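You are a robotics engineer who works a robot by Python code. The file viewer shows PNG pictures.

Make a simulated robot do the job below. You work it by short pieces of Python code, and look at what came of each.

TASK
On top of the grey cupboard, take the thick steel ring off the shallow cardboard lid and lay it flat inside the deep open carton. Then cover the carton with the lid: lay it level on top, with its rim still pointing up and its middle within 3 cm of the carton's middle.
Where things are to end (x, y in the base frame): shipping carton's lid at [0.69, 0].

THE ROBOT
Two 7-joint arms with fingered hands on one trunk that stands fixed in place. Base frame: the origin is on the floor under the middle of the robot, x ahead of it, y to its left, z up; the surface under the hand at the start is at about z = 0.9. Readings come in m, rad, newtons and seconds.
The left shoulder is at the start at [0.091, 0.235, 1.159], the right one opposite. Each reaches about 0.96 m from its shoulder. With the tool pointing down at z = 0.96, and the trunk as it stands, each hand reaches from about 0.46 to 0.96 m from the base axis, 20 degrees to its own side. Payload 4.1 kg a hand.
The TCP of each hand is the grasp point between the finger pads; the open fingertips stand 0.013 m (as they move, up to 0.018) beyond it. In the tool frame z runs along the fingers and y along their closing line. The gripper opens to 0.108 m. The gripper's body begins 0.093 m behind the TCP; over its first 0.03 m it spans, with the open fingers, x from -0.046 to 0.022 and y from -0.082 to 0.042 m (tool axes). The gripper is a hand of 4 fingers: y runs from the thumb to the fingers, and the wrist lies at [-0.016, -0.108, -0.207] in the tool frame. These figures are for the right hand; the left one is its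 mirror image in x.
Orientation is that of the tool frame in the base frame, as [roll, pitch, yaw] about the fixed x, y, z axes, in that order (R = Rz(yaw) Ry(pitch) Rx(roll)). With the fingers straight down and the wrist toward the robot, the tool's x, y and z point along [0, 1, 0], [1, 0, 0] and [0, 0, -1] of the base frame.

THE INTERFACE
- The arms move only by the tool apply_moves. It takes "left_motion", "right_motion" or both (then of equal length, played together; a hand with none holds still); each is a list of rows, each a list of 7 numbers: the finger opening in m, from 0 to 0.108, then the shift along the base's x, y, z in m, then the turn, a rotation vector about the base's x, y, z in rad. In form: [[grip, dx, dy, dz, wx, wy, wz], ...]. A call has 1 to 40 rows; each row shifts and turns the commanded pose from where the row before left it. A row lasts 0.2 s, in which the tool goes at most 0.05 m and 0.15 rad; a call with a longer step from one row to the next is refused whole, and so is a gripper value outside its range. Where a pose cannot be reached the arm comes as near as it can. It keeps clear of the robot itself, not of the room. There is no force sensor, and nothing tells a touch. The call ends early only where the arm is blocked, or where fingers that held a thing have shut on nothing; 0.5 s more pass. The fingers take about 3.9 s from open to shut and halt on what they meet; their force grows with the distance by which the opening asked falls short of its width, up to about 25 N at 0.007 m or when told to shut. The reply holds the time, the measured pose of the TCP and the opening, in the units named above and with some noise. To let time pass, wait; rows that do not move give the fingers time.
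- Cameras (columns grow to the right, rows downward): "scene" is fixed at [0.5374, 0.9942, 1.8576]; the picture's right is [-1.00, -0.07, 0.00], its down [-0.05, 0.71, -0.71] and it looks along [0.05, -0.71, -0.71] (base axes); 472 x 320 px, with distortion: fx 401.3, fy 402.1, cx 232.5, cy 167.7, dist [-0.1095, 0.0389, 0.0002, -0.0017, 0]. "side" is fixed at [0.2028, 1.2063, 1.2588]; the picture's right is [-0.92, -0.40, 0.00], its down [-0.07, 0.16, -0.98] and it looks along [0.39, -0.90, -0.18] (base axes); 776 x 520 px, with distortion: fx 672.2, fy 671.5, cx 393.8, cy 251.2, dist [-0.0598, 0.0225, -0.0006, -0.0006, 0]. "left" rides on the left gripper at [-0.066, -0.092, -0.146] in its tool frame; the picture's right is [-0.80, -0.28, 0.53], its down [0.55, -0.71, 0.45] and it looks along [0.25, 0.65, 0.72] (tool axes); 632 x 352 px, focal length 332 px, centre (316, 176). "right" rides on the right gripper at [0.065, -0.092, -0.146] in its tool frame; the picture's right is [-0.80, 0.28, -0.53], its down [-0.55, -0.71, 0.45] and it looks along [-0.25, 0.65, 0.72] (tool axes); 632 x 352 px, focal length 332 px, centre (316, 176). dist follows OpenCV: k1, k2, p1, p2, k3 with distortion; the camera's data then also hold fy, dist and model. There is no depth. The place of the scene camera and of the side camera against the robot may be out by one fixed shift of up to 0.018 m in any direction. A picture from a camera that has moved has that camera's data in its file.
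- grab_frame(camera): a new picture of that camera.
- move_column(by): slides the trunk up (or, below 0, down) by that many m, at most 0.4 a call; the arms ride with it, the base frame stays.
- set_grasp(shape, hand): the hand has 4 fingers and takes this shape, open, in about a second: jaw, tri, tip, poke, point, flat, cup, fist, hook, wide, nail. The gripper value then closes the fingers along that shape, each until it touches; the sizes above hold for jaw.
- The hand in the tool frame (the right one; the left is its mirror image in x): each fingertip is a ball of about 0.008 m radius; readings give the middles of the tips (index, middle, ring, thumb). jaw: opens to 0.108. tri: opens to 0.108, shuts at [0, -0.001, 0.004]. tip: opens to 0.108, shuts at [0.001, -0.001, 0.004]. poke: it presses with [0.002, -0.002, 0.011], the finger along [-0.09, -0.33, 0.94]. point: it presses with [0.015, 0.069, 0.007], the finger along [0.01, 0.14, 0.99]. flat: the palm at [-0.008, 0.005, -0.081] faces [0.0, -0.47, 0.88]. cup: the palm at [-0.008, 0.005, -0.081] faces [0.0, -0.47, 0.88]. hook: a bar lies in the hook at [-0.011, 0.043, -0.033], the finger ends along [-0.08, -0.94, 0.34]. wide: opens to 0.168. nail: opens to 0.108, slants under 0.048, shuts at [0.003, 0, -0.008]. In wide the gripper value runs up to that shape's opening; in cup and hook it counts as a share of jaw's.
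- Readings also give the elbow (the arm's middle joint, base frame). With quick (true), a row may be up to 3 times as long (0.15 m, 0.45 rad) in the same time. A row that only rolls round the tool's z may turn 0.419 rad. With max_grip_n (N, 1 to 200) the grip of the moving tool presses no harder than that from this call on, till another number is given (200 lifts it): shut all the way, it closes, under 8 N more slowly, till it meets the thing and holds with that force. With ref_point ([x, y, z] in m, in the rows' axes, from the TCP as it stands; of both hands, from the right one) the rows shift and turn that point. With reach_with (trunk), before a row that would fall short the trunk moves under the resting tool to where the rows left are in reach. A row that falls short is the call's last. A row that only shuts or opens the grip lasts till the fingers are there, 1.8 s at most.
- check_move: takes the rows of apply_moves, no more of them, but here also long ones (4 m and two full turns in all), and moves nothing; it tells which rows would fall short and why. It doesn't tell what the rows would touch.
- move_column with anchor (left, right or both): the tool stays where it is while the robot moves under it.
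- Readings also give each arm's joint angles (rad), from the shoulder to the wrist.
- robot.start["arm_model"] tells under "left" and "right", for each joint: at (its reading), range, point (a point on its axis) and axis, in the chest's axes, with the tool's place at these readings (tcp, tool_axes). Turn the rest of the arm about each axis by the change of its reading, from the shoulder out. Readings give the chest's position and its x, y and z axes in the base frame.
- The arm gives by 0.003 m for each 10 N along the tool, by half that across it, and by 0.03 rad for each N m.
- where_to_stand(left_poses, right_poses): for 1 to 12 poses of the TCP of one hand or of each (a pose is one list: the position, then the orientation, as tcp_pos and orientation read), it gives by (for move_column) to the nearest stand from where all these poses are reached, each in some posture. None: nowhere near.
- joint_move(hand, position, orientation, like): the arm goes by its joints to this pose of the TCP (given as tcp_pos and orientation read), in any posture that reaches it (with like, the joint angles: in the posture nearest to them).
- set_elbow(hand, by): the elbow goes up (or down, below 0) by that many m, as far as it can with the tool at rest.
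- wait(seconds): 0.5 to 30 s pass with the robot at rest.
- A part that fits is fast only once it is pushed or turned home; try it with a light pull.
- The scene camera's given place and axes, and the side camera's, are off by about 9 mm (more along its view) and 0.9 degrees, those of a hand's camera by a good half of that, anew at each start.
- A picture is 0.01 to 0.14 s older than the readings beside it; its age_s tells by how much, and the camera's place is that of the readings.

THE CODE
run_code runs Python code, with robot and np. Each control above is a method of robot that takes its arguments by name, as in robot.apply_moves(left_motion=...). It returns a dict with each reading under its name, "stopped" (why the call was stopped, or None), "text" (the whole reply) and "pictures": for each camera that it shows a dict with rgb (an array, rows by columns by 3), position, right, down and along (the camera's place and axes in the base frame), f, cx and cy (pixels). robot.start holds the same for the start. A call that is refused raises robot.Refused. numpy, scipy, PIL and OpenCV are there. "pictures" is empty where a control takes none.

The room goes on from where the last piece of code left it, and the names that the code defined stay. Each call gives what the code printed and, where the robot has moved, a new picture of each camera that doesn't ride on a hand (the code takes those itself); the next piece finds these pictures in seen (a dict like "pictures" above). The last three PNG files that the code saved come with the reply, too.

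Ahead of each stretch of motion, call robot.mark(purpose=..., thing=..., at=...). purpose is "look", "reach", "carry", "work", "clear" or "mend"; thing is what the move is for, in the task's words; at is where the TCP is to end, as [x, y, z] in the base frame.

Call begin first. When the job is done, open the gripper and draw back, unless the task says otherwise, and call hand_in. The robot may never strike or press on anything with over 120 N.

Request:
begin()

```text
The code runs in /workdir/runs/start0.
clock: 0.0
left_tcp_pos: [0.5193, 0.3496, 1.2337]
left_orientation: [-3.14, 0.0, 1.571]
left_opening: 0.1077
left_shape: jaw
left_fingertips: [[-0.0084, 0.0611, 0.0039], [0.0102, 0.0628, 0.0043], [0.0278, 0.0622, 0.0005], [0.0069, -0.06, 0.0022]]
left_joint angles: [1.283, 1.511, -0.438, 1.794, -1.595, 1.737, -2.534]
left_elbow: [0.2397, 0.5766, 1.251]
right_tcp_pos: [0.6684, -0.0886, 1.1256]
right_orientation: [-3.141, 0.002, 1.571]
right_opening: 0.1077
right_shape: jaw
right_fingertips: [[0.0092, 0.0601, 0.0036], [-0.0091, 0.0621, 0.0036], [-0.0282, 0.0617, 0.0005], [-0.0063, -0.0612, 0.002]]
right_joint angles: [1.616, 0.874, -0.993, 1.559, -1.929, 1.571, -2.157]
right_elbow: [0.4278, -0.4016, 1.2492]
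trunk travel left (down, up): [-0.651, 0.289]
chest position: [0.0042, 0.0017, 1.1438]
chest axes: [[1.0, 0.0, -0.0041], [0.0, 1.0, -0.0011], [0.0041, 0.0011, 1.0]]
at 0 s; pictures: scene, side
```

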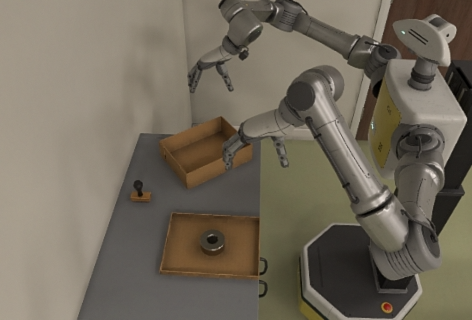

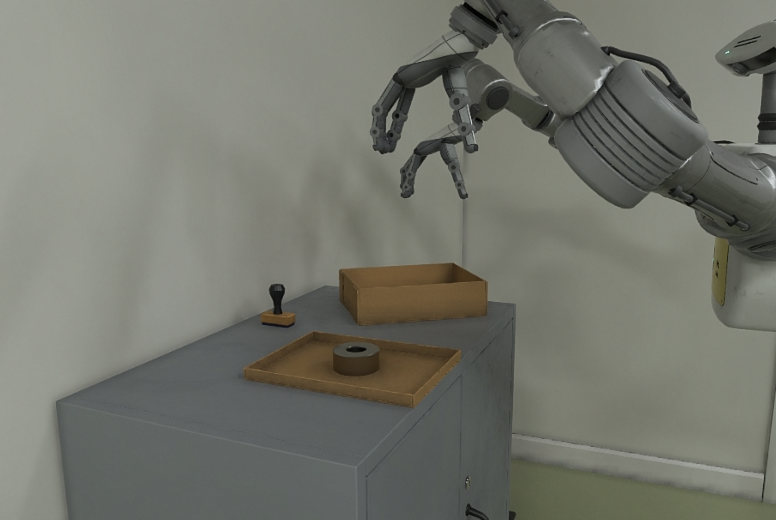

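```python
from PIL import Image
import cv2
print(robot.start.keys())
P0=robot.start['pictures']
for k,v in P0.items():
    print(k,{a:b for a,b in v.items() if a!='rgb'})
def save(img,name,s=1,box=None):
    im=Image.fromarray(np.asarray(img).astype(np.uint8))
    if box: im=im.crop(box)
    im=im.resize((int(im.width*s),int(im.height*s)),Image.BICUBIC)
    im.save(name)
L0=robot.grab_frame(camera='left'); R0=robot.grab_frame(camera='right')
print(L0['text'])
for k,v in {**L0['pictures'],**R0['pictures']}.items():
    print(k,{a:b for a,b in v.items() if a!='rgb'})
save(L0['pictures']['left']['rgb'],'l.png',2);save(R0['pictures']['right']['rgb'],'r.png',2)
save(P0['scene']['rgb'],'s.png',5,(110,100,290,300))
print(robot.start['arm_model'])
```

```text
dict_keys(['stopped', 'text', 'clock', 'left_tcp_pos', 'left_orientation', 'left_opening', 'left_shape', 'left_fingertips', 'left_joint angles', 'left_elbow', 'right_tcp_pos', 'right_orientation', 'right_opening', 'right_shape', 'right_fingertips', 'right_joint angles', 'right_elbow', 'trunk travel left (down, up)', 'chest position', 'chest axes', 'pictures', 'arm_model'])
scene {'position': array([0.5374, 0.9942, 1.8576]), 'right': array([-0.9978, -0.0664,  0.    ]), 'down': array([-0.047 ,  0.7059, -0.7068]), 'along': array([ 0.0469, -0.7052, -0.7074]), 'f': 401.3, 'cx': 232.5, 'cy': 167.7, 'fy': 402.1, 'dist': array([-0.1095,  0.0389,  0.0002, -0.0017,  0.    ]), 'model': 'radial', 'age_s': 0.043}
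right {'position': array([ 0.5764, -0.0233,  1.2721]), 'right': array([ 0.2844, -0.7974,  0.5322]), 'down': array([-0.7066, -0.5495, -0.4457]), 'along': array([ 0.648 , -0.2492, -0.7198]), 'f': 332.5, 'cx': 316.0, 'cy': 176.0, 'age_s': 0.043}
left {'position': array([0.4288, 0.2841, 1.3802]), 'right': array([-0.2843, -0.7983, -0.5308]), 'down': array([-0.7059,  0.549 , -0.4475]), 'along': array([ 0.6488,  0.2475, -0.7197]), 'f': 332.5, 'cx': 316.0, 'cy': 176.0, 'age_s': 0.039}
side {'position': array([0.2028, 1.2063, 1.2588]), 'right': array([-0.9183, -0.396 ,  0.    ]), 'down': array([-0.0702,  0.1627, -0.9842]), 'along': array([ 0.3897, -0.9037, -0.1772]), 'f': 672.2, 'cx': 393.8, 'cy': 251.2, 'fy': 671.5, 'dist': array([-0.0598,  0.0225, -0.0006, -0.0006,  0.    ]), 'model': 'radial', 'age_s': 0.029}
taken
left {'position': array([0.4288, 0.2841, 1.3802]), 'right': array([-0.2843, -0.7983, -0.5308]), 'down': array([-0.7059,  0.549 , -0.4475]), 'along': array([ 0.6488,  0.2475, -0.7197]), 'f': 332.5, 'cx': 316.0, 'cy': 176.0, 'age_s': 0.039}
right {'position': array([ 0.5764, -0.0233,  1.2721]), 'right': array([ 0.2844, -0.7974,  0.5322]), 'down': array([-0.7066, -0.5495, -0.4457]), 'along': array([ 0.648 , -0.2492, -0.7198]), 'f': 332.5, 'cx': 316.0, 'cy': 176.0, 'age_s': 0.043}
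{'left': {'at': [1.28334, 1.51146, -0.43755, 1.79507, -1.59453, 1.7366, -2.53509], 'range': [[-1.15192, 2.96706], [-0.40143, 2.56563], [-2.56563, 2.56563], [0.03491, 2.51327], [-2.86234, 2.86234], [-2.00713, 2.00713], [-3.00197, 3.00197]], 'point': [[0.0653, 0.1644, 0.0007], [0.0861, 0.2334, 0.0158], [0.1248, 0.3395, 0.0369], [0.235, 0.5755, 0.1076], [0.3072, 0.5418, 0.1838], [0.3997, 0.362, 0.301], [0.4331, 0.362, 0.2573]], 'axis': [[0.0012, -0.955, -0.2965], [0.2797, -0.2844, 0.917], [-0.3366, -0.9236, -0.1838], [0.696, -0.1125, -0.7092], [-0.5436, 0.5628, -0.6227], [0.4526, 0.8214, 0.3472], [-0.6075, -0.001, 0.7944]], 'slides': [False, False, False, False, False, False, False], 'tcp': [0.5094, 0.346, 0.0948], 'tool_axes': [[-0.0003, 1.0, 0.0011], [1.0, 0.0002, 0.0071], [0.0071, 0.0011, -1.0]]}, 'right': {'at': [1.61565, 0.87458, -0.99362, 1.55823, -1.92824, 1.57115, -2.15758], 'range': [[-1.15192, 2.96706], [-0.40143, 2.56563], [-2.56563, 2.56563], [0.03491, 2.51327], [-2.86234, 2.86234], [-2.00713, 2.00713], [-3.00197, 3.00197]], 'point': [[0.0653, -0.1669, 0.0004], [0.087, -0.2338, 0.0221], [0.1832, -0.2922, 0.045], [0.4212, -0.402, 0.1091], [0.4939, -0.3304, 0.1509], [0.5495, -0.1074, 0.1938], [0.5829, -0.1074, 0.1501]], 'axis': [[-0.0012, -0.9557, 0.2945], [0.0488, -0.2942, -0.9545], [0.8377, -0.5084, 0.1995], [-0.3377, -0.1951, 0.9208], [0.4396, 0.8323, 0.3376], [-0.6616, 0.5543, -0.5051], [0.6074, 0.001, -0.7944]], 'slides': [False, False, False, False, False, False, False], 'tcp': [0.6591, -0.091, -0.0124], 'tool_axes': [[-0.0001, 1.0, 0.0012], [1.0, 0.0001, 0.007], [0.007, 0.0012, -1.0]]}}
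at 0 s; pictures: l.png, r.png, s.png
```

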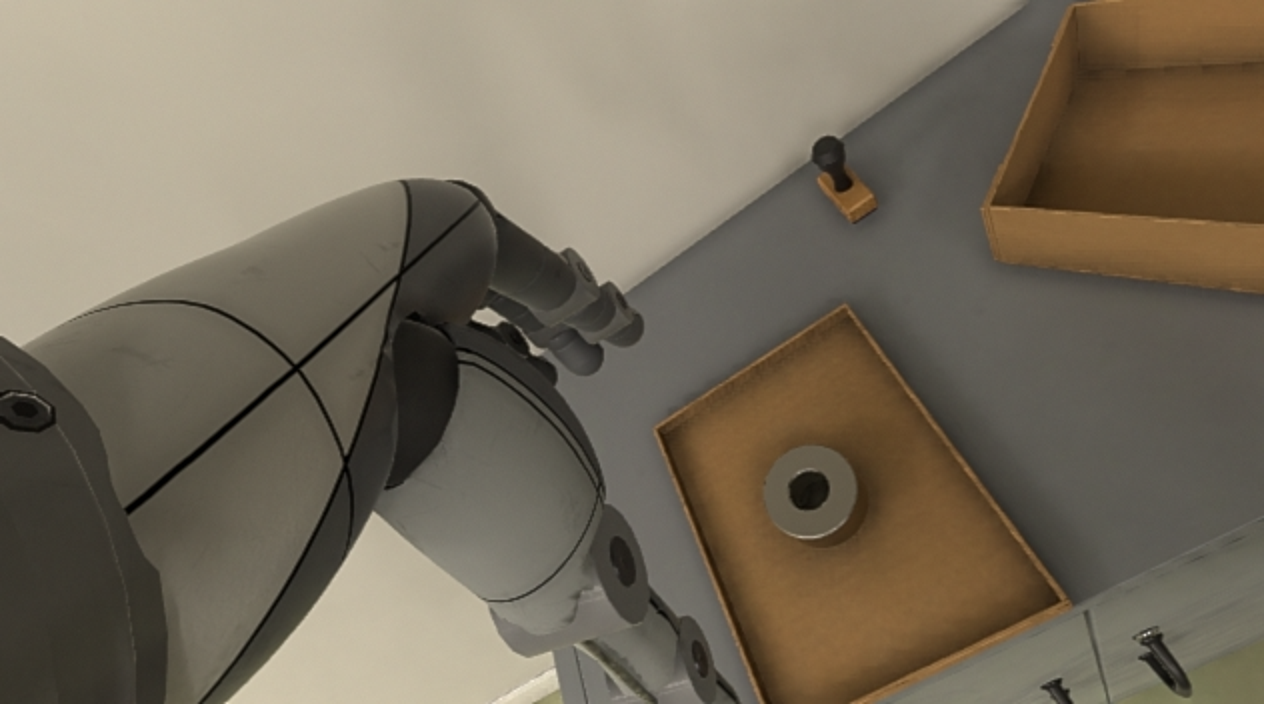

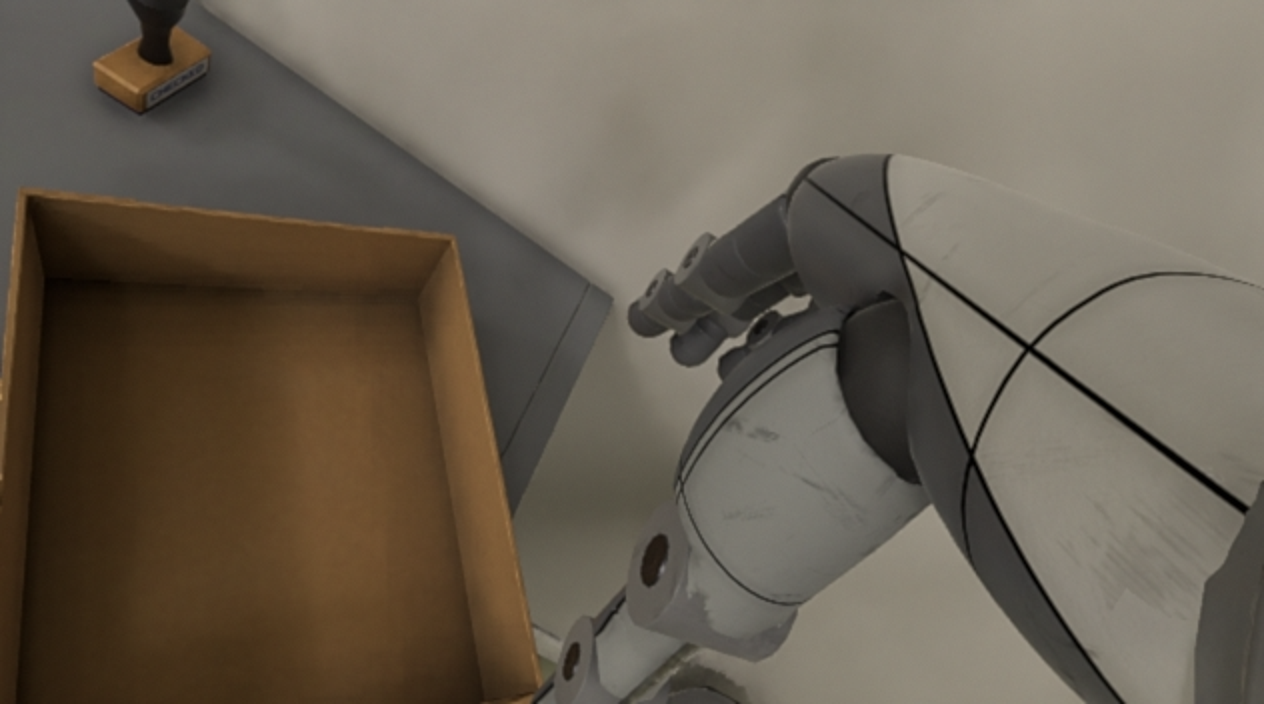

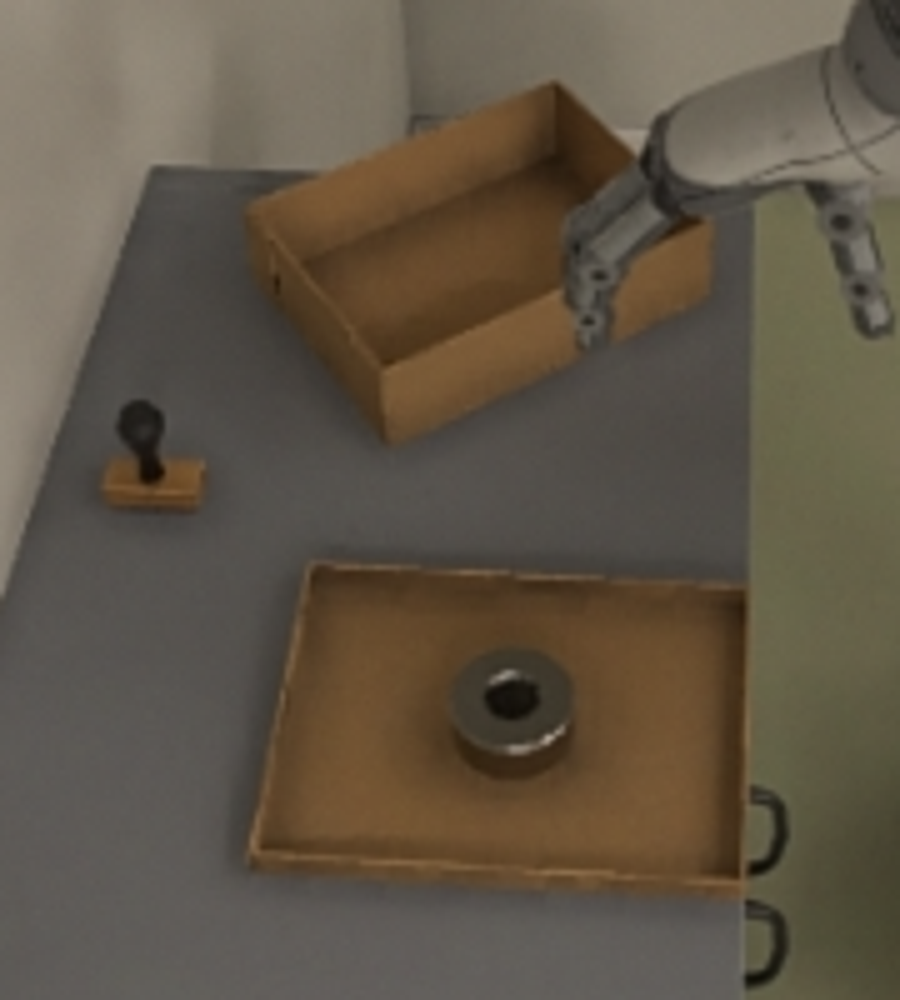

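```python
save(P0['side']['rgb'],'sd.png',5,(230,250,500,420))
save(P0['left']['rgb'],'l.png',5,(310,140,560,352))
save(P0['left']['rgb'],'l2.png',5,(390,0,632,160))
```

```text
at 0 s; pictures: sd.png, l.png, l2.png
```

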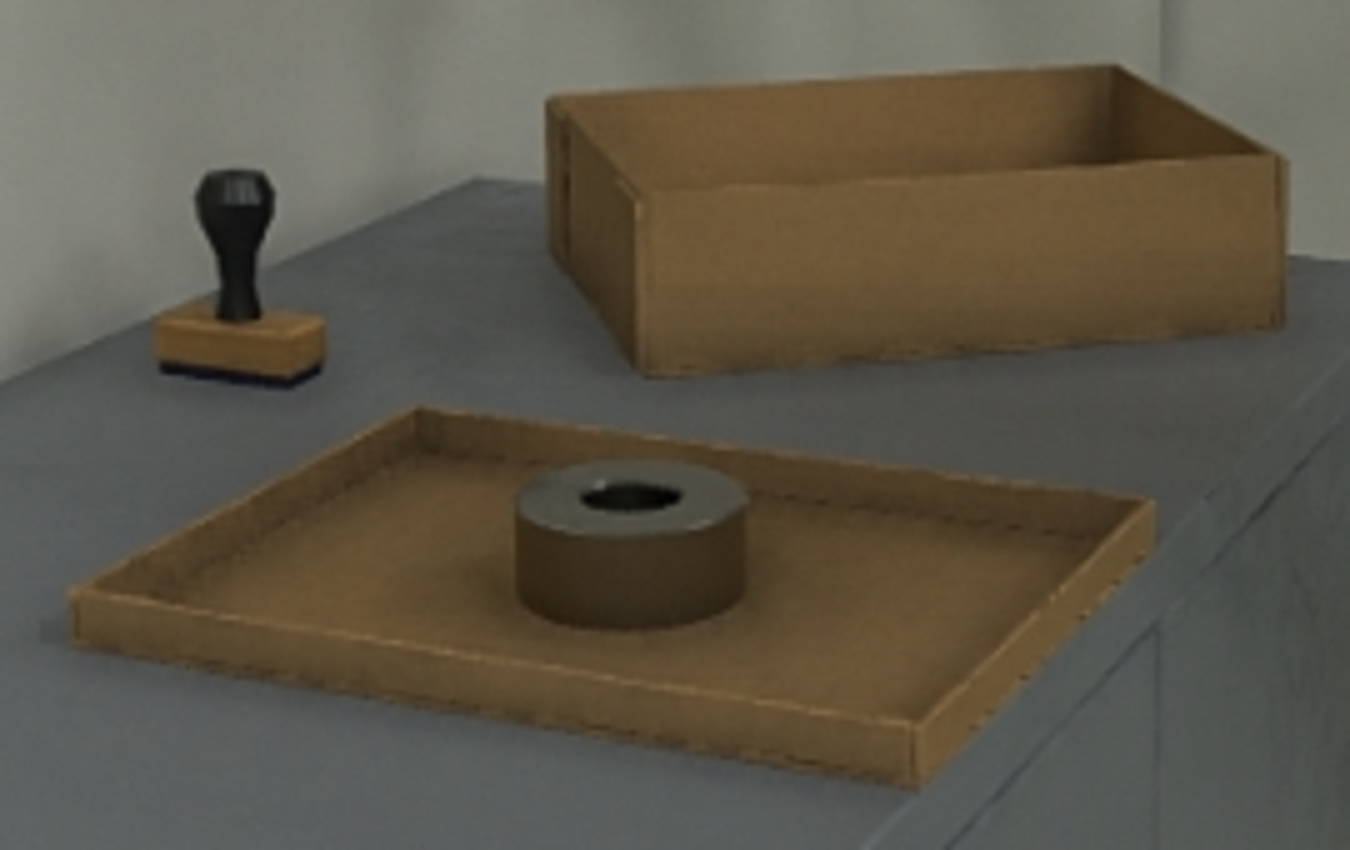

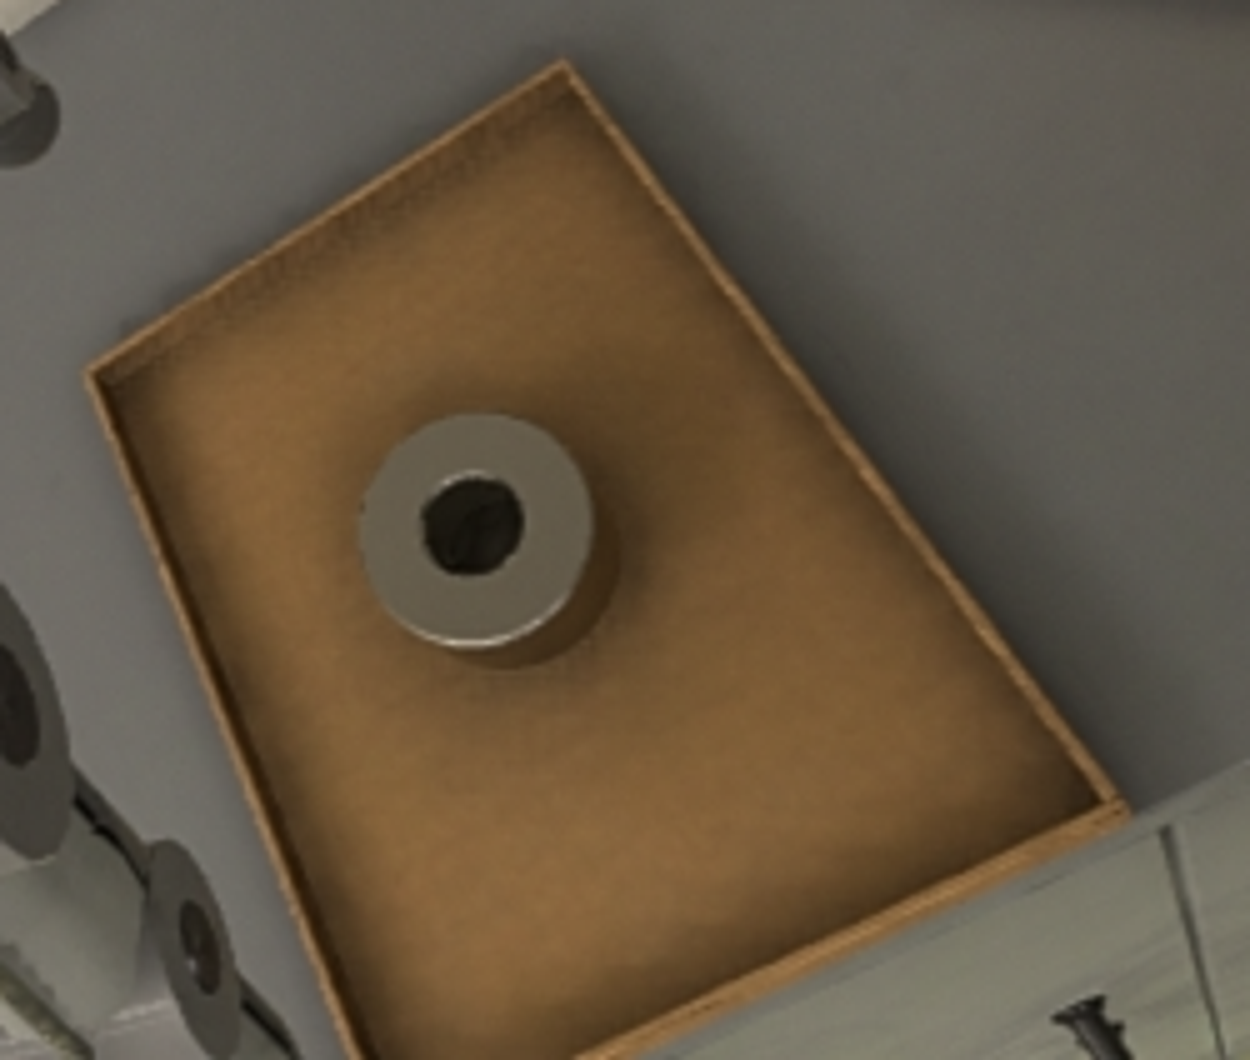

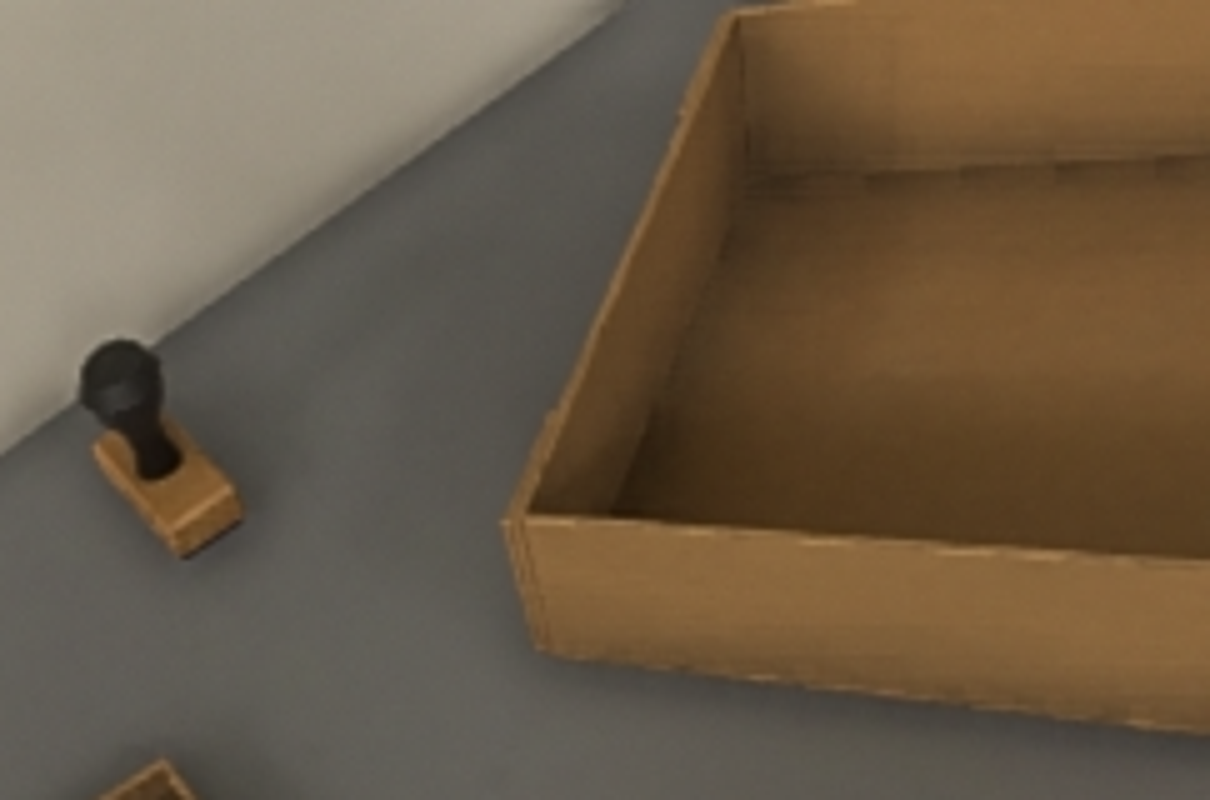

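```python
from scipy.spatial.transform import Rotation as Rot
from scipy.optimize import least_squares
def proj(c,X,d=None):
    X=np.atleast_2d(X).astype(float)
    Rm=np.array([c['right'],c['down'],c['along']]);p=np.array(c['position'])
    Y=(X-p)@Rm.T
    if d is not None: Y=Rot.from_rotvec(d[3:]).apply(Y-d[:3])
    x=Y[:,0]/Y[:,2];y=Y[:,1]/Y[:,2]
    if 'dist' in c:
        k1,k2,p1,p2,k3=c['dist'];r=x*x+y*y;k=1+k1*r+k2*r*r+k3*r**3
        x,y=x*k+2*p1*x*y+p2*(r+2*x*x),y*k+p1*(r+2*y*y)+2*p2*x*y
    return np.c_[c['f']*x+c['cx'],c.get('fy',c['f'])*y+c['cy']]
def px(o,s,p): return np.array(o)+np.array(p)/s-0.5
obs=[]
for n,p in dict(A=(312,564),B=(250,853),C=(745,880),D=(748,586),R=(512,699),E=(385,371),Eb=(391,445),F=(247,209),G=(555,81),H=(712,220),Hb=(710,295)).items(): obs.append(('scene',P0['scene'],n,px((110,100),5,p)))
for n,p in dict(A=(416,406),B=(70,591),C=(918,727),D=(1155,499),Bb=(72,643),Cb=(918,788),Db=(1155,548),R=(632,497),E=(641,194),Eb=(643,376),F=(548,99),G=(1116,64),H=(1286,156),Hb=(1284,326)).items(): obs.append(('side',P0['side'],n,px((230,250),5,p)))
for n,p in dict(A=(565,59),B=(85,372),D=(1124,800),Db=(1131,815),R=(474,527)).items(): obs.append(('left',P0['left'],n,px((310,140),5,p)))
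for n,p in dict(E=(508,518),Eb=(540,652),F=(730,10)).items(): obs.append(('left',P0['left'],n,px((390,0),5,p)))
for n,p in dict(E=(21,188),F=(455,236),G=(541,694)).items(): obs.append(('right',P0['right'],n,px((0,0),2,p)))
def rect(cx,cy,yaw,l,w,z):
    c,s=np.cos(yaw),np.sin(yaw)
    return [np.array([cx+c*a*l/2-s*b*w/2,cy+s*a*l/2+c*b*w/2,z]) for a,b in [(1,-1),(1,1),(-1,1),(-1,-1)]]
def model(q):
    z=q[0];M={}
    for n,p in zip('ABCD',rect(*q[1:6],z+q[6])): M[n]=p;M[n+'b']=np.r_[p[:2],z]
    for n,p in zip('FEHG',rect(*q[7:12],z+q[12])): M[n]=p;M[n+'b']=np.r_[p[:2],z]
    M['R']=q[13:16]
    return M
cams=['scene','side','left','right']
fixed={}
def res(q,pr=False):
    M=model(q);M.update(fixed);D={c:q[16+6*i:22+6*i] for i,c in enumerate(cams)};r=[]
    for cn,c,n,p in obs:
        e=proj(c,M[n],D[cn])[0]-p;r+=list(e/0.6)
        if pr: print(cn,n,e.round(1))
    for c in cams:
        k=1 if c in('scene','side') else .55
        r+=list(D[c][:3]/(0.008*k if k==1 else .003))+list(D[c][3:]/(0.01*k))
    return np.array(r)
q0=np.r_[0.9,0.62,0.35,0,.3,.22,.02,.69,0,.5,.28,.2,.08,.62,.35,.93,np.zeros(24)]
S=least_squares(res,q0);q=S.x;res(q,True)
np.set_printoptions(precision=4,suppress=True,linewidth=150)
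sd=np.sqrt(np.diag(np.linalg.inv(S.jac.T@S.jac)))
print(q[:16]);print(sd[:16]);print(q[16:].reshape(4,6))
def tips(r,h):
    return Rot.from_euler('xyz',r[h+'_orientation']).apply(r[h+'_fingertips'])+r[h+'_tcp_pos']
def over(c,pts,name,s,box,d=None):
    im=Image.fromarray(np.asarray(c['rgb']).astype(np.uint8)).crop(box);im=np.array(im.resize((int(im.width*s),int(im.height*s)),Image.BICUBIC))
    for p in proj(c,pts,d):
        u=(p+.5-box[:2])*s;cv2.circle(im,(int(u[0]),int(u[1])),3,(255,0,0),-1)
    Image.fromarray(im).save(name)
T=np.r_[tips(robot.start,'left'),tips(robot.start,'right')]
over(P0['side'],T,'a.png',6,(350,80,500,220),q[22:28]);over(P0['scene'],T,'b.png',7,(170,50,310,190),q[16:22]);over(P0['left'],T[:4],'c.png',5,(230,100,400,250),q[28:34])
```

```text
scene A [ 0.1 -0.2]
scene B [0.4 0.1]
scene C [-0.5  0.2]
scene D [ 0.1 -0.4]
scene R [ 0.3 -0.2]
scene E [-0.2  0.6]
scene Eb [0.3 0.4]
scene F [-0.2 -0.5]
scene G [ 0.4 -0.6]
scene H [-0.2  0.5]
scene Hb [-0.4  0.1]
side A [-0.1 -0.2]
side B [-0.1  0.1]
side C [0.2 0.2]
side D [-0.3 -0.1]
side Bb [0.  0.3]
side Cb [ 0.2 -0.3]
side Db [-0.4 -0. ]
side R [0.1 0.2]
side E [-0.1  0.6]
side Eb [ 0. -0.]
side F [ 0.4 -0.7]
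side G [ 0.6 -0. ]
side H [-0.1  0. ]
side Hb [-0.5  0.1]
left A [ 0.1 -0. ]
left B [-0.  -0.2]
left D [0.3 0.5]
left Db [-0.3 -0.1]
left R [-0.2 -0.2]
left E [0.1 0.3]
left Eb [ 0.4 -0.2]
left F [-0.5 -0.2]
right E [ 0.1 -0.2]
right F [-0.6  0.3]
right G [ 0.4 -0. ]
[ 0.8977  0.6338  0.3566  0.002   0.2596  0.1972  0.0159  0.6915 -0.0014  0.6576  0.2485  0.1882  0.0668  0.6333  0.3568  0.928 ]
[0.0034 0.0025 0.0024 0.0038 0.0016 0.0014 0.0006 0.0027 0.003  0.004  0.0016 0.0013 0.0009 0.0026 0.0025 0.0034]
[[ 0.0014  0.0056  0.0048  0.0001 -0.0019 -0.003 ]
 [-0.0044  0.0137  0.0054 -0.0006 -0.0018 -0.0046]
 [-0.0022  0.0002 -0.0026 -0.0022  0.0015  0.0004]
 [ 0.0012  0.0001  0.0007  0.0015  0.0022  0.0047]]
at 0 s; pictures: a.png, b.png, c.png
```

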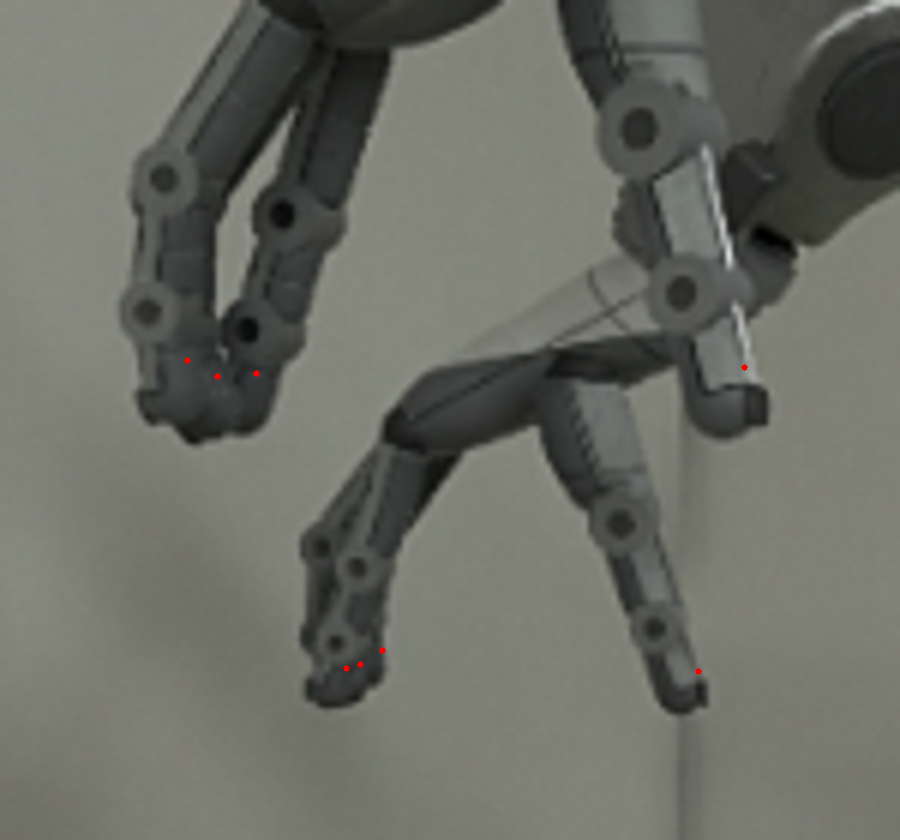

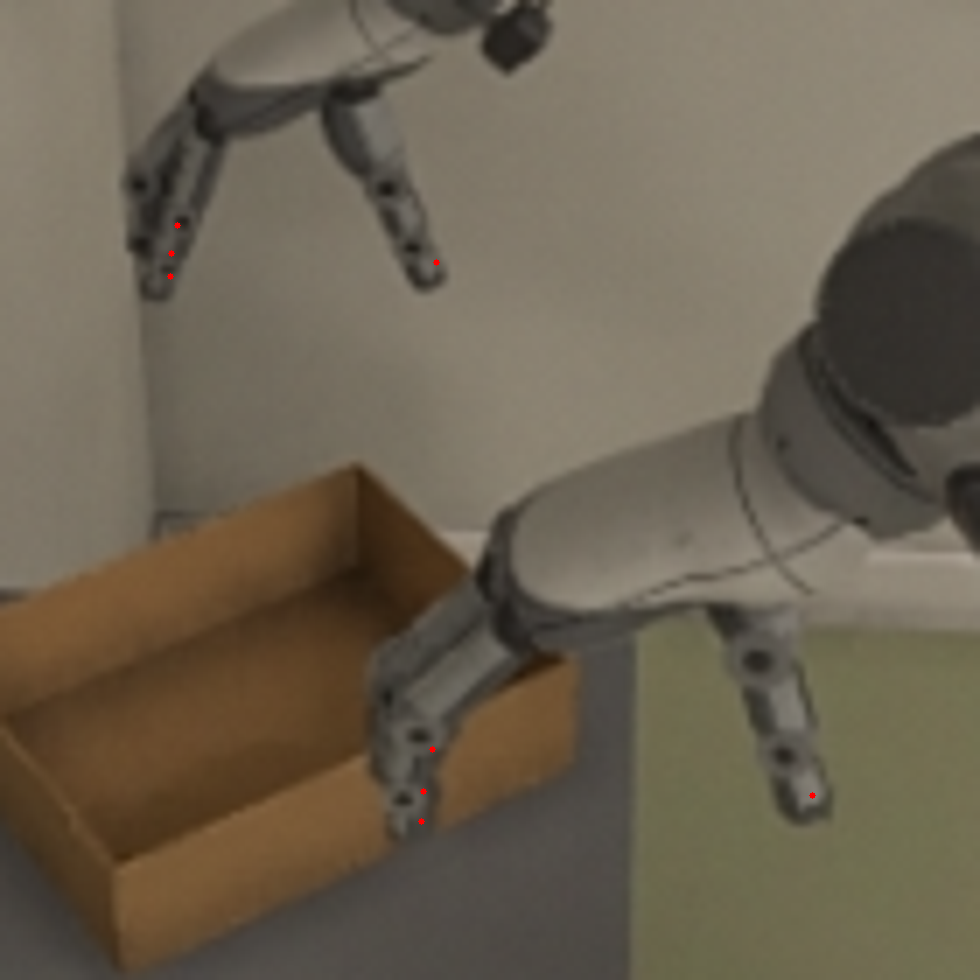

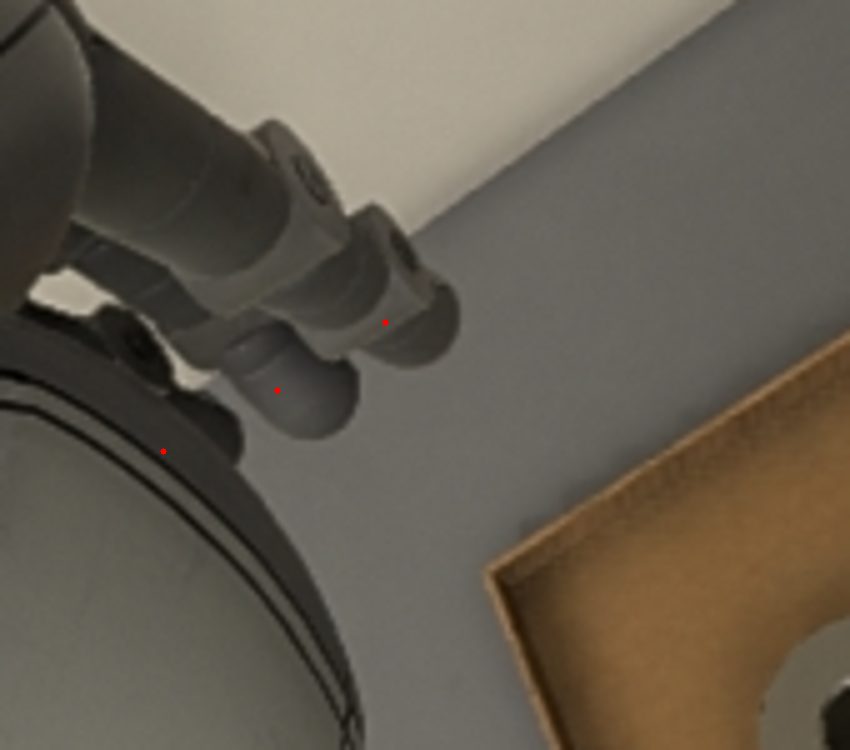

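```python
over(P0['right'],T[4:],'d.png',5,(280,100,450,250),q[34:40])
fixed.update(Li=T[0],Lm=T[1],Lt=T[3],Ri=T[4],Rm=T[5],Rt=T[7])
obs0=list(obs)
for n,p in dict(Lt=(724,405),Li=(243,403),Rt=(680,692)).items(): obs.append(('side',P0['side'],n,px((350,80),6,p)))
for n,p in dict(Lt=(803,803),Rt=(423,274),Ri=(157,285)).items(): obs.append(('scene',P0['scene'],n,px((170,50),7,p)))
S=least_squares(res,q);q1=S.x;print(q1[:16],S.cost);print(q1[16:].reshape(4,6))
for n,p in dict(Li=(411,318),Lm=(311,391)).items(): obs.append(('left',P0['left'],n,px((230,100),5,p)))
S=least_squares(res,q);q2=S.x;res(q2,True);print(q2[:16],S.cost);print(q2[16:].reshape(4,6))
```

```text
[ 0.905   0.6298  0.3557 -0.0005  0.2588  0.1967  0.0157  0.6859 -0.0008  0.6556  0.2474  0.1872  0.0665  0.6292  0.3558  0.935 ] 22.429633474900474
[[ 0.0016  0.0054  0.0061 -0.0032 -0.0055 -0.0056]
 [-0.0037  0.0057  0.004   0.0005 -0.0051 -0.0047]
 [-0.0032  0.0004 -0.0081 -0.0036  0.001  -0.0014]
 [ 0.0024  0.0009 -0.0062  0.0026  0.0033  0.0027]]
scene A [-0.  -0.3]
scene B [0.3 0.2]
scene C [-0.3  0.2]
scene D [ 0.2 -0.4]
scene R [ 0.3 -0.3]
scene E [-0.2  0.6]
scene Eb [0.3 0.4]
scene F [-0.2 -0.4]
scene G [ 0.3 -0.4]
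scene H [-0.2  0.6]
scene Hb [-0.5  0.1]
side A [-0.1 -0.2]
side B [0.  0.1]
side C [0.1 0.2]
side D [-0.5 -0.1]
side Bb [0.2 0.3]
side Cb [ 0.1 -0.3]
side Db [-0.6 -0. ]
side R [0.1 0.2]
side E [-0.   0.7]
side Eb [ 0.1 -0. ]
side F [ 0.4 -0.6]
side G [0.4 0. ]
side H [-0.3  0.1]
side Hb [-0.7  0.1]
left A [ 0.  -0.1]
left B [-0.2 -0.3]
left D [0.4 0.6]
left Db [-0.2 -0. ]
left R [-0.2 -0.2]
left E [0.3 0.3]
left Eb [ 0.4 -0.3]
left F [-0.5 -0.2]
right E [ 0.  -0.3]
right F [-0.5  0.1]
right G [0.4 0.3]
side Lt [ 0.5 -0.6]
side Li [-0.3  0.3]
side Rt [ 0.5 -0.1]
scene Lt [-0.3  0.1]
scene Rt [ 0.2 -0.3]
scene Ri [0.2 0. ]
left Li [0.5 0.6]
left Lm [-0.7 -0.6]
[ 0.9055  0.6294  0.3577 -0.0011  0.2589  0.1965  0.0159  0.6857  0.0008  0.6551  0.2475  0.1873  0.0665  0.6289  0.358   0.9357] 25.98008845106891
[[ 0.0008  0.0049  0.0033 -0.0023 -0.0063 -0.0049]
 [-0.0038  0.0061  0.0026  0.     -0.0049 -0.0055]
 [-0.0064  0.0008 -0.0087 -0.0027 -0.0011 -0.0022]
 [ 0.0018  0.0003 -0.0069  0.0019  0.0044  0.0019]]
at 0 s; pictures: d.png
```

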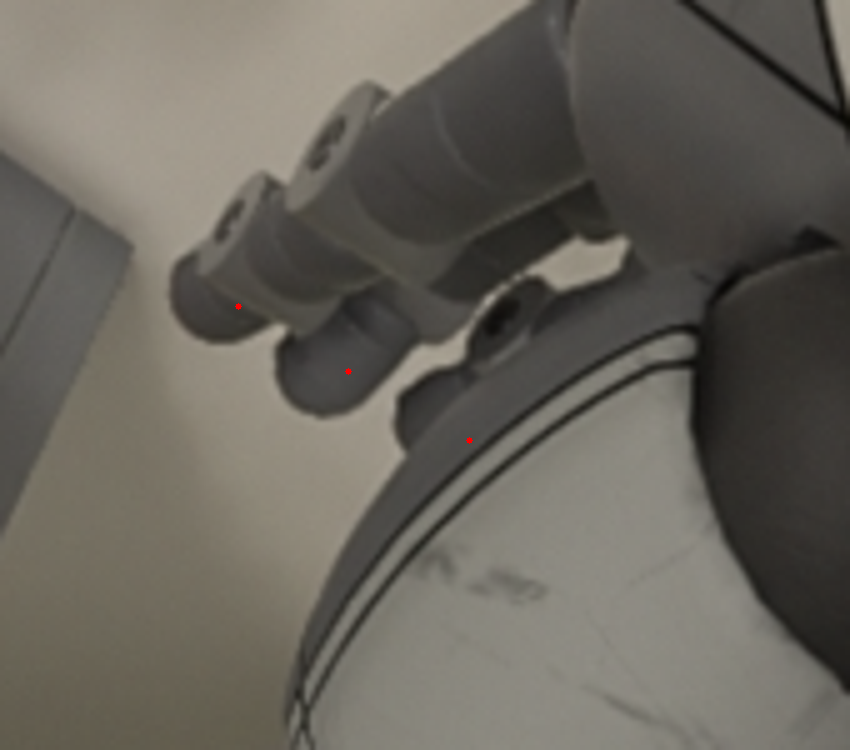

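```python
def ray(c,p,d=None):
    x=np.array([(p[0]-c['cx'])/c['f'],(p[1]-c['cy'])/c.get('fy',c['f'])])
    if 'dist' in c: x=cv2.undistortPoints(x.reshape(1,1,2),np.eye(3),np.array(c['dist'])).ravel()
    v=np.r_[x,1];Rm=np.array([c['right'],c['down'],c['along']]);o=np.array(c['position'],float)
    if d is not None: v=Rot.from_rotvec(d[3:]).inv().apply(v);o=o+d[:3]@Rm
    return o,v@Rm
def onz(c,p,z,d=None):
    o,v=ray(c,p,d);return o+v*(z-o[2])/v[2]
for p in [(358,530),(594,525),(478,412),(470,648),(421,527),(524,525)]:
    X=onz(P0['left'],px((310,140),5,p),q2[15],q2[28:34]);print(np.linalg.norm(X-q2[13:16]))
Rdown=Rot.from_euler('xyz',[np.pi,0,np.pi/2])
def ori(yaw): return Rot.from_euler('z',yaw)*Rdown
cmd={h:[np.array(robot.start[h+'_tcp_pos']),Rot.from_euler('xyz',robot.start[h+'_orientation']),0.108] for h in('left','right')}
from scipy.interpolate import BSpline
def path(start,ctrl,R1,g1,n,rspan=(0,1),gspan=(0,1)):
    p0,R0,g0=start
    C=np.array([p0]+list(ctrl),float);k=min(3,len(C)-1)
    t=np.r_[[0]*k,np.linspace(0,1,len(C)-k+1),[1]*k]
    X=BSpline(t,C,k)(np.linspace(0,1,400));s=np.r_[0,np.cumsum(np.linalg.norm(np.diff(X,axis=0),axis=1)+1e-9)];s/=s[-1]
    u=np.arange(1,n+1)/n;e=(1-np.cos(np.pi*u))/2
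    Pp=np.array([np.interp(e,s,X[:,i]) for i in range(3)]).T
    w=(R1*R0.inv()).as_rotvec()
    er=(1-np.cos(np.pi*np.clip((u-rspan[0])/(rspan[1]-rspan[0]),0,1)))/2
    eg=np.clip((u-gspan[0])/(gspan[1]-gspan[0]),0,1)
    dP=np.diff(np.r_[[p0],Pp],axis=0);dr=np.diff(np.r_[0,er])
    rows=[[float(g0+(g1-g0)*eg[i])]+dP[i].tolist()+(w*dr[i]).tolist() for i in range(n)]
    return rows,[C[-1].copy(),R1,g1]
def stat(rows):
    a=np.array(rows);return np.linalg.norm(a[:,1:4],axis=1).max().round(4),np.linalg.norm(a[:,4:],axis=1).max().round(3)
def show(r,h='left'):
    print('stopped',r['stopped'],'t',r['clock']);print('tcp',r[h+'_tcp_pos'],'cmd',cmd[h][0],'ori err',(Rot.from_euler('xyz',r[h+'_orientation'])*cmd[h][1].inv()).as_rotvec(),'open',r[h+'_opening']);print('tips',r[h+'_fingertips']);print('q',r[h+'_joint angles'],'elbow',r[h+'_elbow'])
def longrows(start,poses):
    p,R,g=start;rows=[]
    for p1,R1 in poses:
        rows.append([g]+(np.array(p1)-p).tolist()+(R1*R.inv()).as_rotvec().tolist());p=np.array(p1);R=R1
    return rows
poses=[([.63,.3525,.99],ori(0)),([.63,.3525,.929],ori(0)),([.63,.3525,1.03],ori(0)),([.687,0,1.03],ori(-.5)),([.687,0,.93],ori(-.5)),([.687,0,1.03],ori(-.5)),([.63,.455,1.0],ori(-1.571)),([.63,.455,.92],ori(-1.571)),([.63,.455,1.04],ori(-1.571)),([.628,.078,1.04],ori(-.915)),([.628,.078,.985],ori(-.915))]
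Lr=longrows(cmd['left'],poses);Rr=longrows(cmd['right'],[([.58,-.32,1.14],ori(0))]*len(poses))
print(robot.check_move(left_motion=Lr,right_motion=Rr)['text'])
```

```text
0.035042228319117054
0.034172259203203284
0.03456890469479705
0.03463475092940448
0.015515169171493648
0.014739004705773124
left hand would fall short: row 7, 8, 9, 10, 11 (row 7: joint 7 at its end (1 is at the shoulder); short by 0.362 m and 0.838 rad; another posture of the arm reaches the last pose; with reach_with the robot looks for a place from which the rows are in reach)
left fingertips at the last pose, as now bent (base frame): [[0.657, 0.022, 0.982], [0.673, 0.033, 0.982], [0.687, 0.044, 0.986], [0.595, 0.128, 0.984]]
right fingertips at the last pose, as now bent (base frame): [[0.64, -0.312, 1.137], [0.641, -0.331, 1.137], [0.641, -0.349, 1.141], [0.518, -0.328, 1.139]]
at 0 s; pictures: scene, side
```

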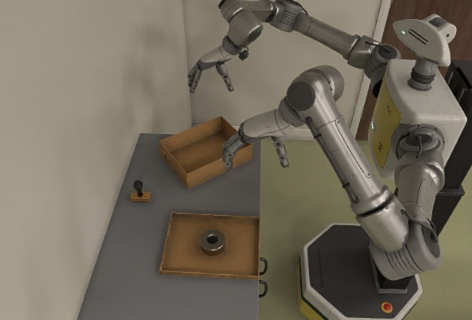

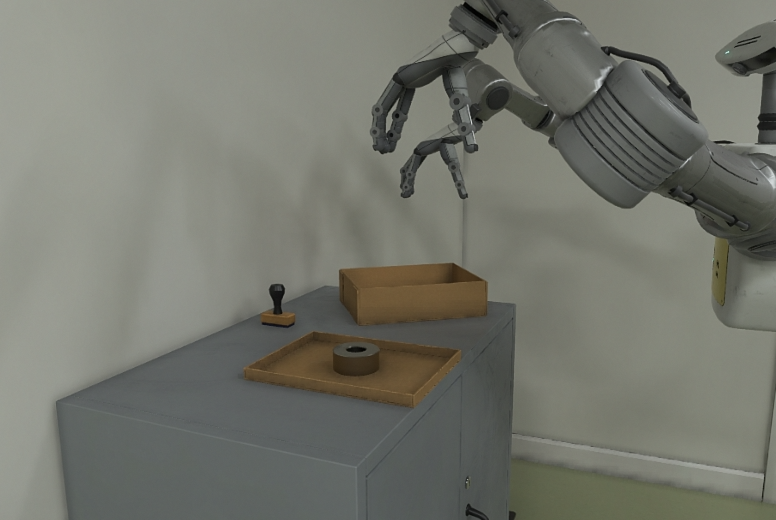

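```python
AM=robot.start['arm_model']
def fk(h,qj,chest=np.array([0.0042,0.0017,1.1438])):
    m=AM[h];R=np.eye(3);t=np.zeros(3);pts=[]
    for i in range(7):
        a=np.array(m['axis'][i]);a/=np.linalg.norm(a);p=np.array(m['point'][i]);pts.append(R@p+t+chest)
        Ri=Rot.from_rotvec(a*(qj[i]-m['at'][i])).as_matrix()
        t=R@(p-Ri@p)+t;R=R@Ri
    return R@np.array(m['tcp'])+t+chest,R@np.array(m['tool_axes']).T,pts
def ik(h,p,Rr,qs,chest=np.array([0.0042,0.0017,1.1438])):
    rg=np.array(AM[h]['range'])
    def f(x):
        P,R,_=fk(h,x,chest);return np.r_[(P-p)*10,Rot.from_matrix(R@Rr.as_matrix().T).as_rotvec()*3,0.003*(x-qs)]
    s=least_squares(f,np.clip(qs,rg[:,0]+.01,rg[:,1]-.01),bounds=(rg[:,0],rg[:,1]),max_nfev=60)
    return s.x,np.linalg.norm(s.fun[:6]),np.min(np.r_[s.x-rg[:,0],rg[:,1]-s.x])
Lc=np.array([.63,.3575]);Cc=np.array([.687,0.]);th=.656
def R2(a): return np.array([[np.cos(a),-np.sin(a)],[np.sin(a),np.cos(a)]])
for nm,off,yw in [('near',(-.128,0),0),('far',(.128,0),0),('leftw',(0,.097),-np.pi/2),('rightw',(0,-.097),-np.pi/2),('rightw+',(0,-.097),np.pi/2),('leftw+',(0,.097),np.pi/2)]:
    a=Lc+off;b=Cc+R2(th)@off
    ps=poses[:6]+[([*a,1.0],ori(yw)),([*a,.92],ori(yw)),([*a,1.03],ori(yw)),([*b,1.03],ori(yw+th)),([*b,.985],ori(yw+th))]
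    t=robot.check_move(left_motion=longrows(cmd['left'],ps),right_motion=Rr)['text']
    print(nm,a,b,t.split('\n')[0])
```

```text
near [0.502  0.3575] [ 0.5856 -0.0781] every row is in reach
far [0.758  0.3575] [0.7884 0.0781] every row is in reach
leftw [0.63   0.4545] [0.6278 0.0769] left hand would fall short: row 7, 8, 9, 10, 11 (row 7: joint 7 at its end (1 is at the shoulder); short by 0.361 m and 0.838 rad; another posture of the arm reaches the last pose; with reach_with the robot looks for a place from which the rows are in reach)
rightw [0.63   0.2605] [ 0.7462 -0.0769] left hand would fall short: row 7, 8, 9, 10, 11 (row 7: joint 7 at its end (1 is at the shoulder); short by 0.201 m and 0.803 rad; another posture of the arm reaches the last pose; with reach_with the robot looks for a place from which the rows are in reach)
rightw+ [0.63   0.2605] [ 0.7462 -0.0769] left hand would fall short: row 10, 11 (row 10: joint 3, 6 at its end (1 is at the shoulder); short by 0.122 m and 0.209 rad; no clear posture reaches the last pose from here; with reach_with the robot looks for a place from which the rows are in reach)
leftw+ [0.63   0.4545] [0.6278 0.0769] every row is in reach
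at 0 s; pictures: scene, side
```

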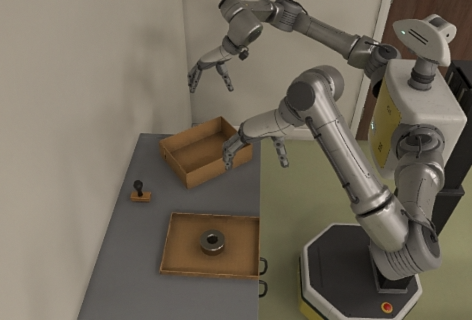

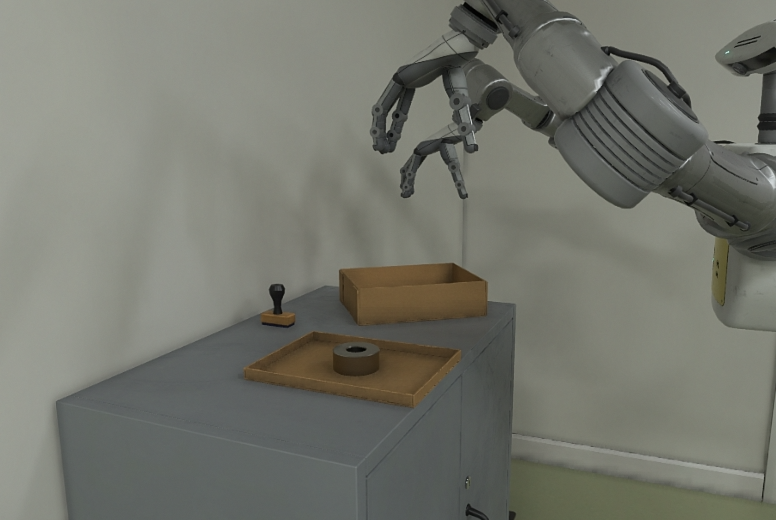

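```python
rng=np.random.default_rng(0)
for nm,off,yw in [('near',(-.128,0),0),('leftw',(0,.097),-np.pi/2),('rightw',(0,-.097),-np.pi/2)]:
    a=Lc+off;b=Cc+R2(th)@off
    for p,Rr_ in [([*a,.92],ori(yw)),([*b,.985],ori(yw+th))]:
        out=[]
        for i in range(10):
            x,e,mg=ik('left',np.array(p),Rr_,np.array(AM['left']['at'])+rng.normal(0,.7,7)*(i>0))
            if e<.01: out.append((mg,x))
        out.sort(key=lambda z:-z[0]);print(nm,np.round(p,3))
        for mg,x in out[:3]: print('  ',round(mg,2),x.round(2),fk('left',x)[2][3].round(2))
```

```text
near [0.502 0.358 0.92 ]
   0.36 [ 0.38  1.48 -0.3   2.15 -2.03  1.18 -2.35] [0.16 0.61 1.13]
   0.36 [ 0.46  1.54 -0.42  2.16 -2.01  1.12 -2.31] [0.16 0.61 1.15]
   0.35 [ 0.62  1.62 -0.63  2.16 -2.    1.03 -2.25] [0.17 0.61 1.18]
near [ 0.586 -0.078  0.985]
   0.36 [ 2.33  0.21 -2.2   1.43 -1.19  1.11 -1.12] [0.37 0.1  1.4 ]
   0.35 [ 1.9   0.35 -1.56  1.42 -1.76  1.66 -1.07] [0.45 0.18 1.29]
   0.19 [ 1.76  0.35 -1.37  1.43 -1.93  1.82 -1.11] [0.47 0.2  1.24]
leftw [0.63  0.454 0.92 ]
leftw [0.628 0.077 0.985]
   0.49 [ 1.16  0.9  -0.92  2.02  1.26 -1.19  0.41] [0.4  0.46 1.11]
   0.0 [ 0.86  0.12  0.18  1.7  -2.54  2.01  2.66] [0.39 0.24 0.92]
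rightw [0.63 0.26 0.92]
   0.0 [ 0.78  0.53  0.12  1.27 -1.98  2.01  1.89] [0.37 0.4  0.95]
rightw [ 0.746 -0.077  0.985]
at 0 s; pictures: none, as the robot has not moved
```

```python
n=14
Lr,Le=path(cmd['left'],[[.625,.3525,1.10],[.63,.3525,1.02],[.63,.3525,.931]],ori(0),0.098,n)
Rr,Re=path(cmd['right'],[[.56,-.40,1.14]],ori(0),0.108,n)
print(stat(Lr),stat(Rr))
t=robot.check_move(left_motion=Lr,right_motion=Rr)['text'];print(t)
if t.startswith('every row'):
    robot.mark(purpose='reach',thing='thick steel ring',at=Le[0].tolist())
    r=robot.apply_moves(left_motion=Lr,right_motion=Rr);cmd['left']=Le;cmd['right']=Re
    show(r);r1=r
    P1={k:robot.grab_frame(camera=k)['pictures'][k] for k in('left','side','scene')}
    save(P1['left']['rgb'],'l.png',2)
    over(P1['side'],tips(r,'left'),'a.png',6,(280,290,440,410),q2[22:28]);over(P1['scene'],tips(r,'left'),'b.png',8,(160,190,280,290),q2[16:22])
```

```text
(np.float64(0.0367), np.float64(0.0)) (np.float64(0.0367), np.float64(0.0))
every row is in reach
left fingertips at the last pose, as now bent (base frame): [[0.69, 0.341, 0.928], [0.691, 0.36, 0.928], [0.691, 0.378, 0.932], [0.568, 0.357, 0.93]]
right fingertips at the last pose, as now bent (base frame): [[0.619, -0.392, 1.137], [0.62, -0.411, 1.137], [0.62, -0.429, 1.141], [0.497, -0.408, 1.139]]
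stopped None t 3.9
tcp [0.6303, 0.3497, 0.9308] cmd [0.63   0.3525 0.931 ] ori err [0.001  0.0016 0.0002] open 0.0974
tips [[-0.0085, 0.0568, 0.0035], [0.0099, 0.0566, 0.0045], [0.0285, 0.0568, -0.0006], [0.0066, -0.0567, 0.0025]]
q [0.815, 1.314, -0.644, 1.785, -2.014, 1.185, -2.494] elbow [0.2647, 0.5788, 1.1173]
at 4 s; pictures: scene, side, l.png, a.png, b.png
```

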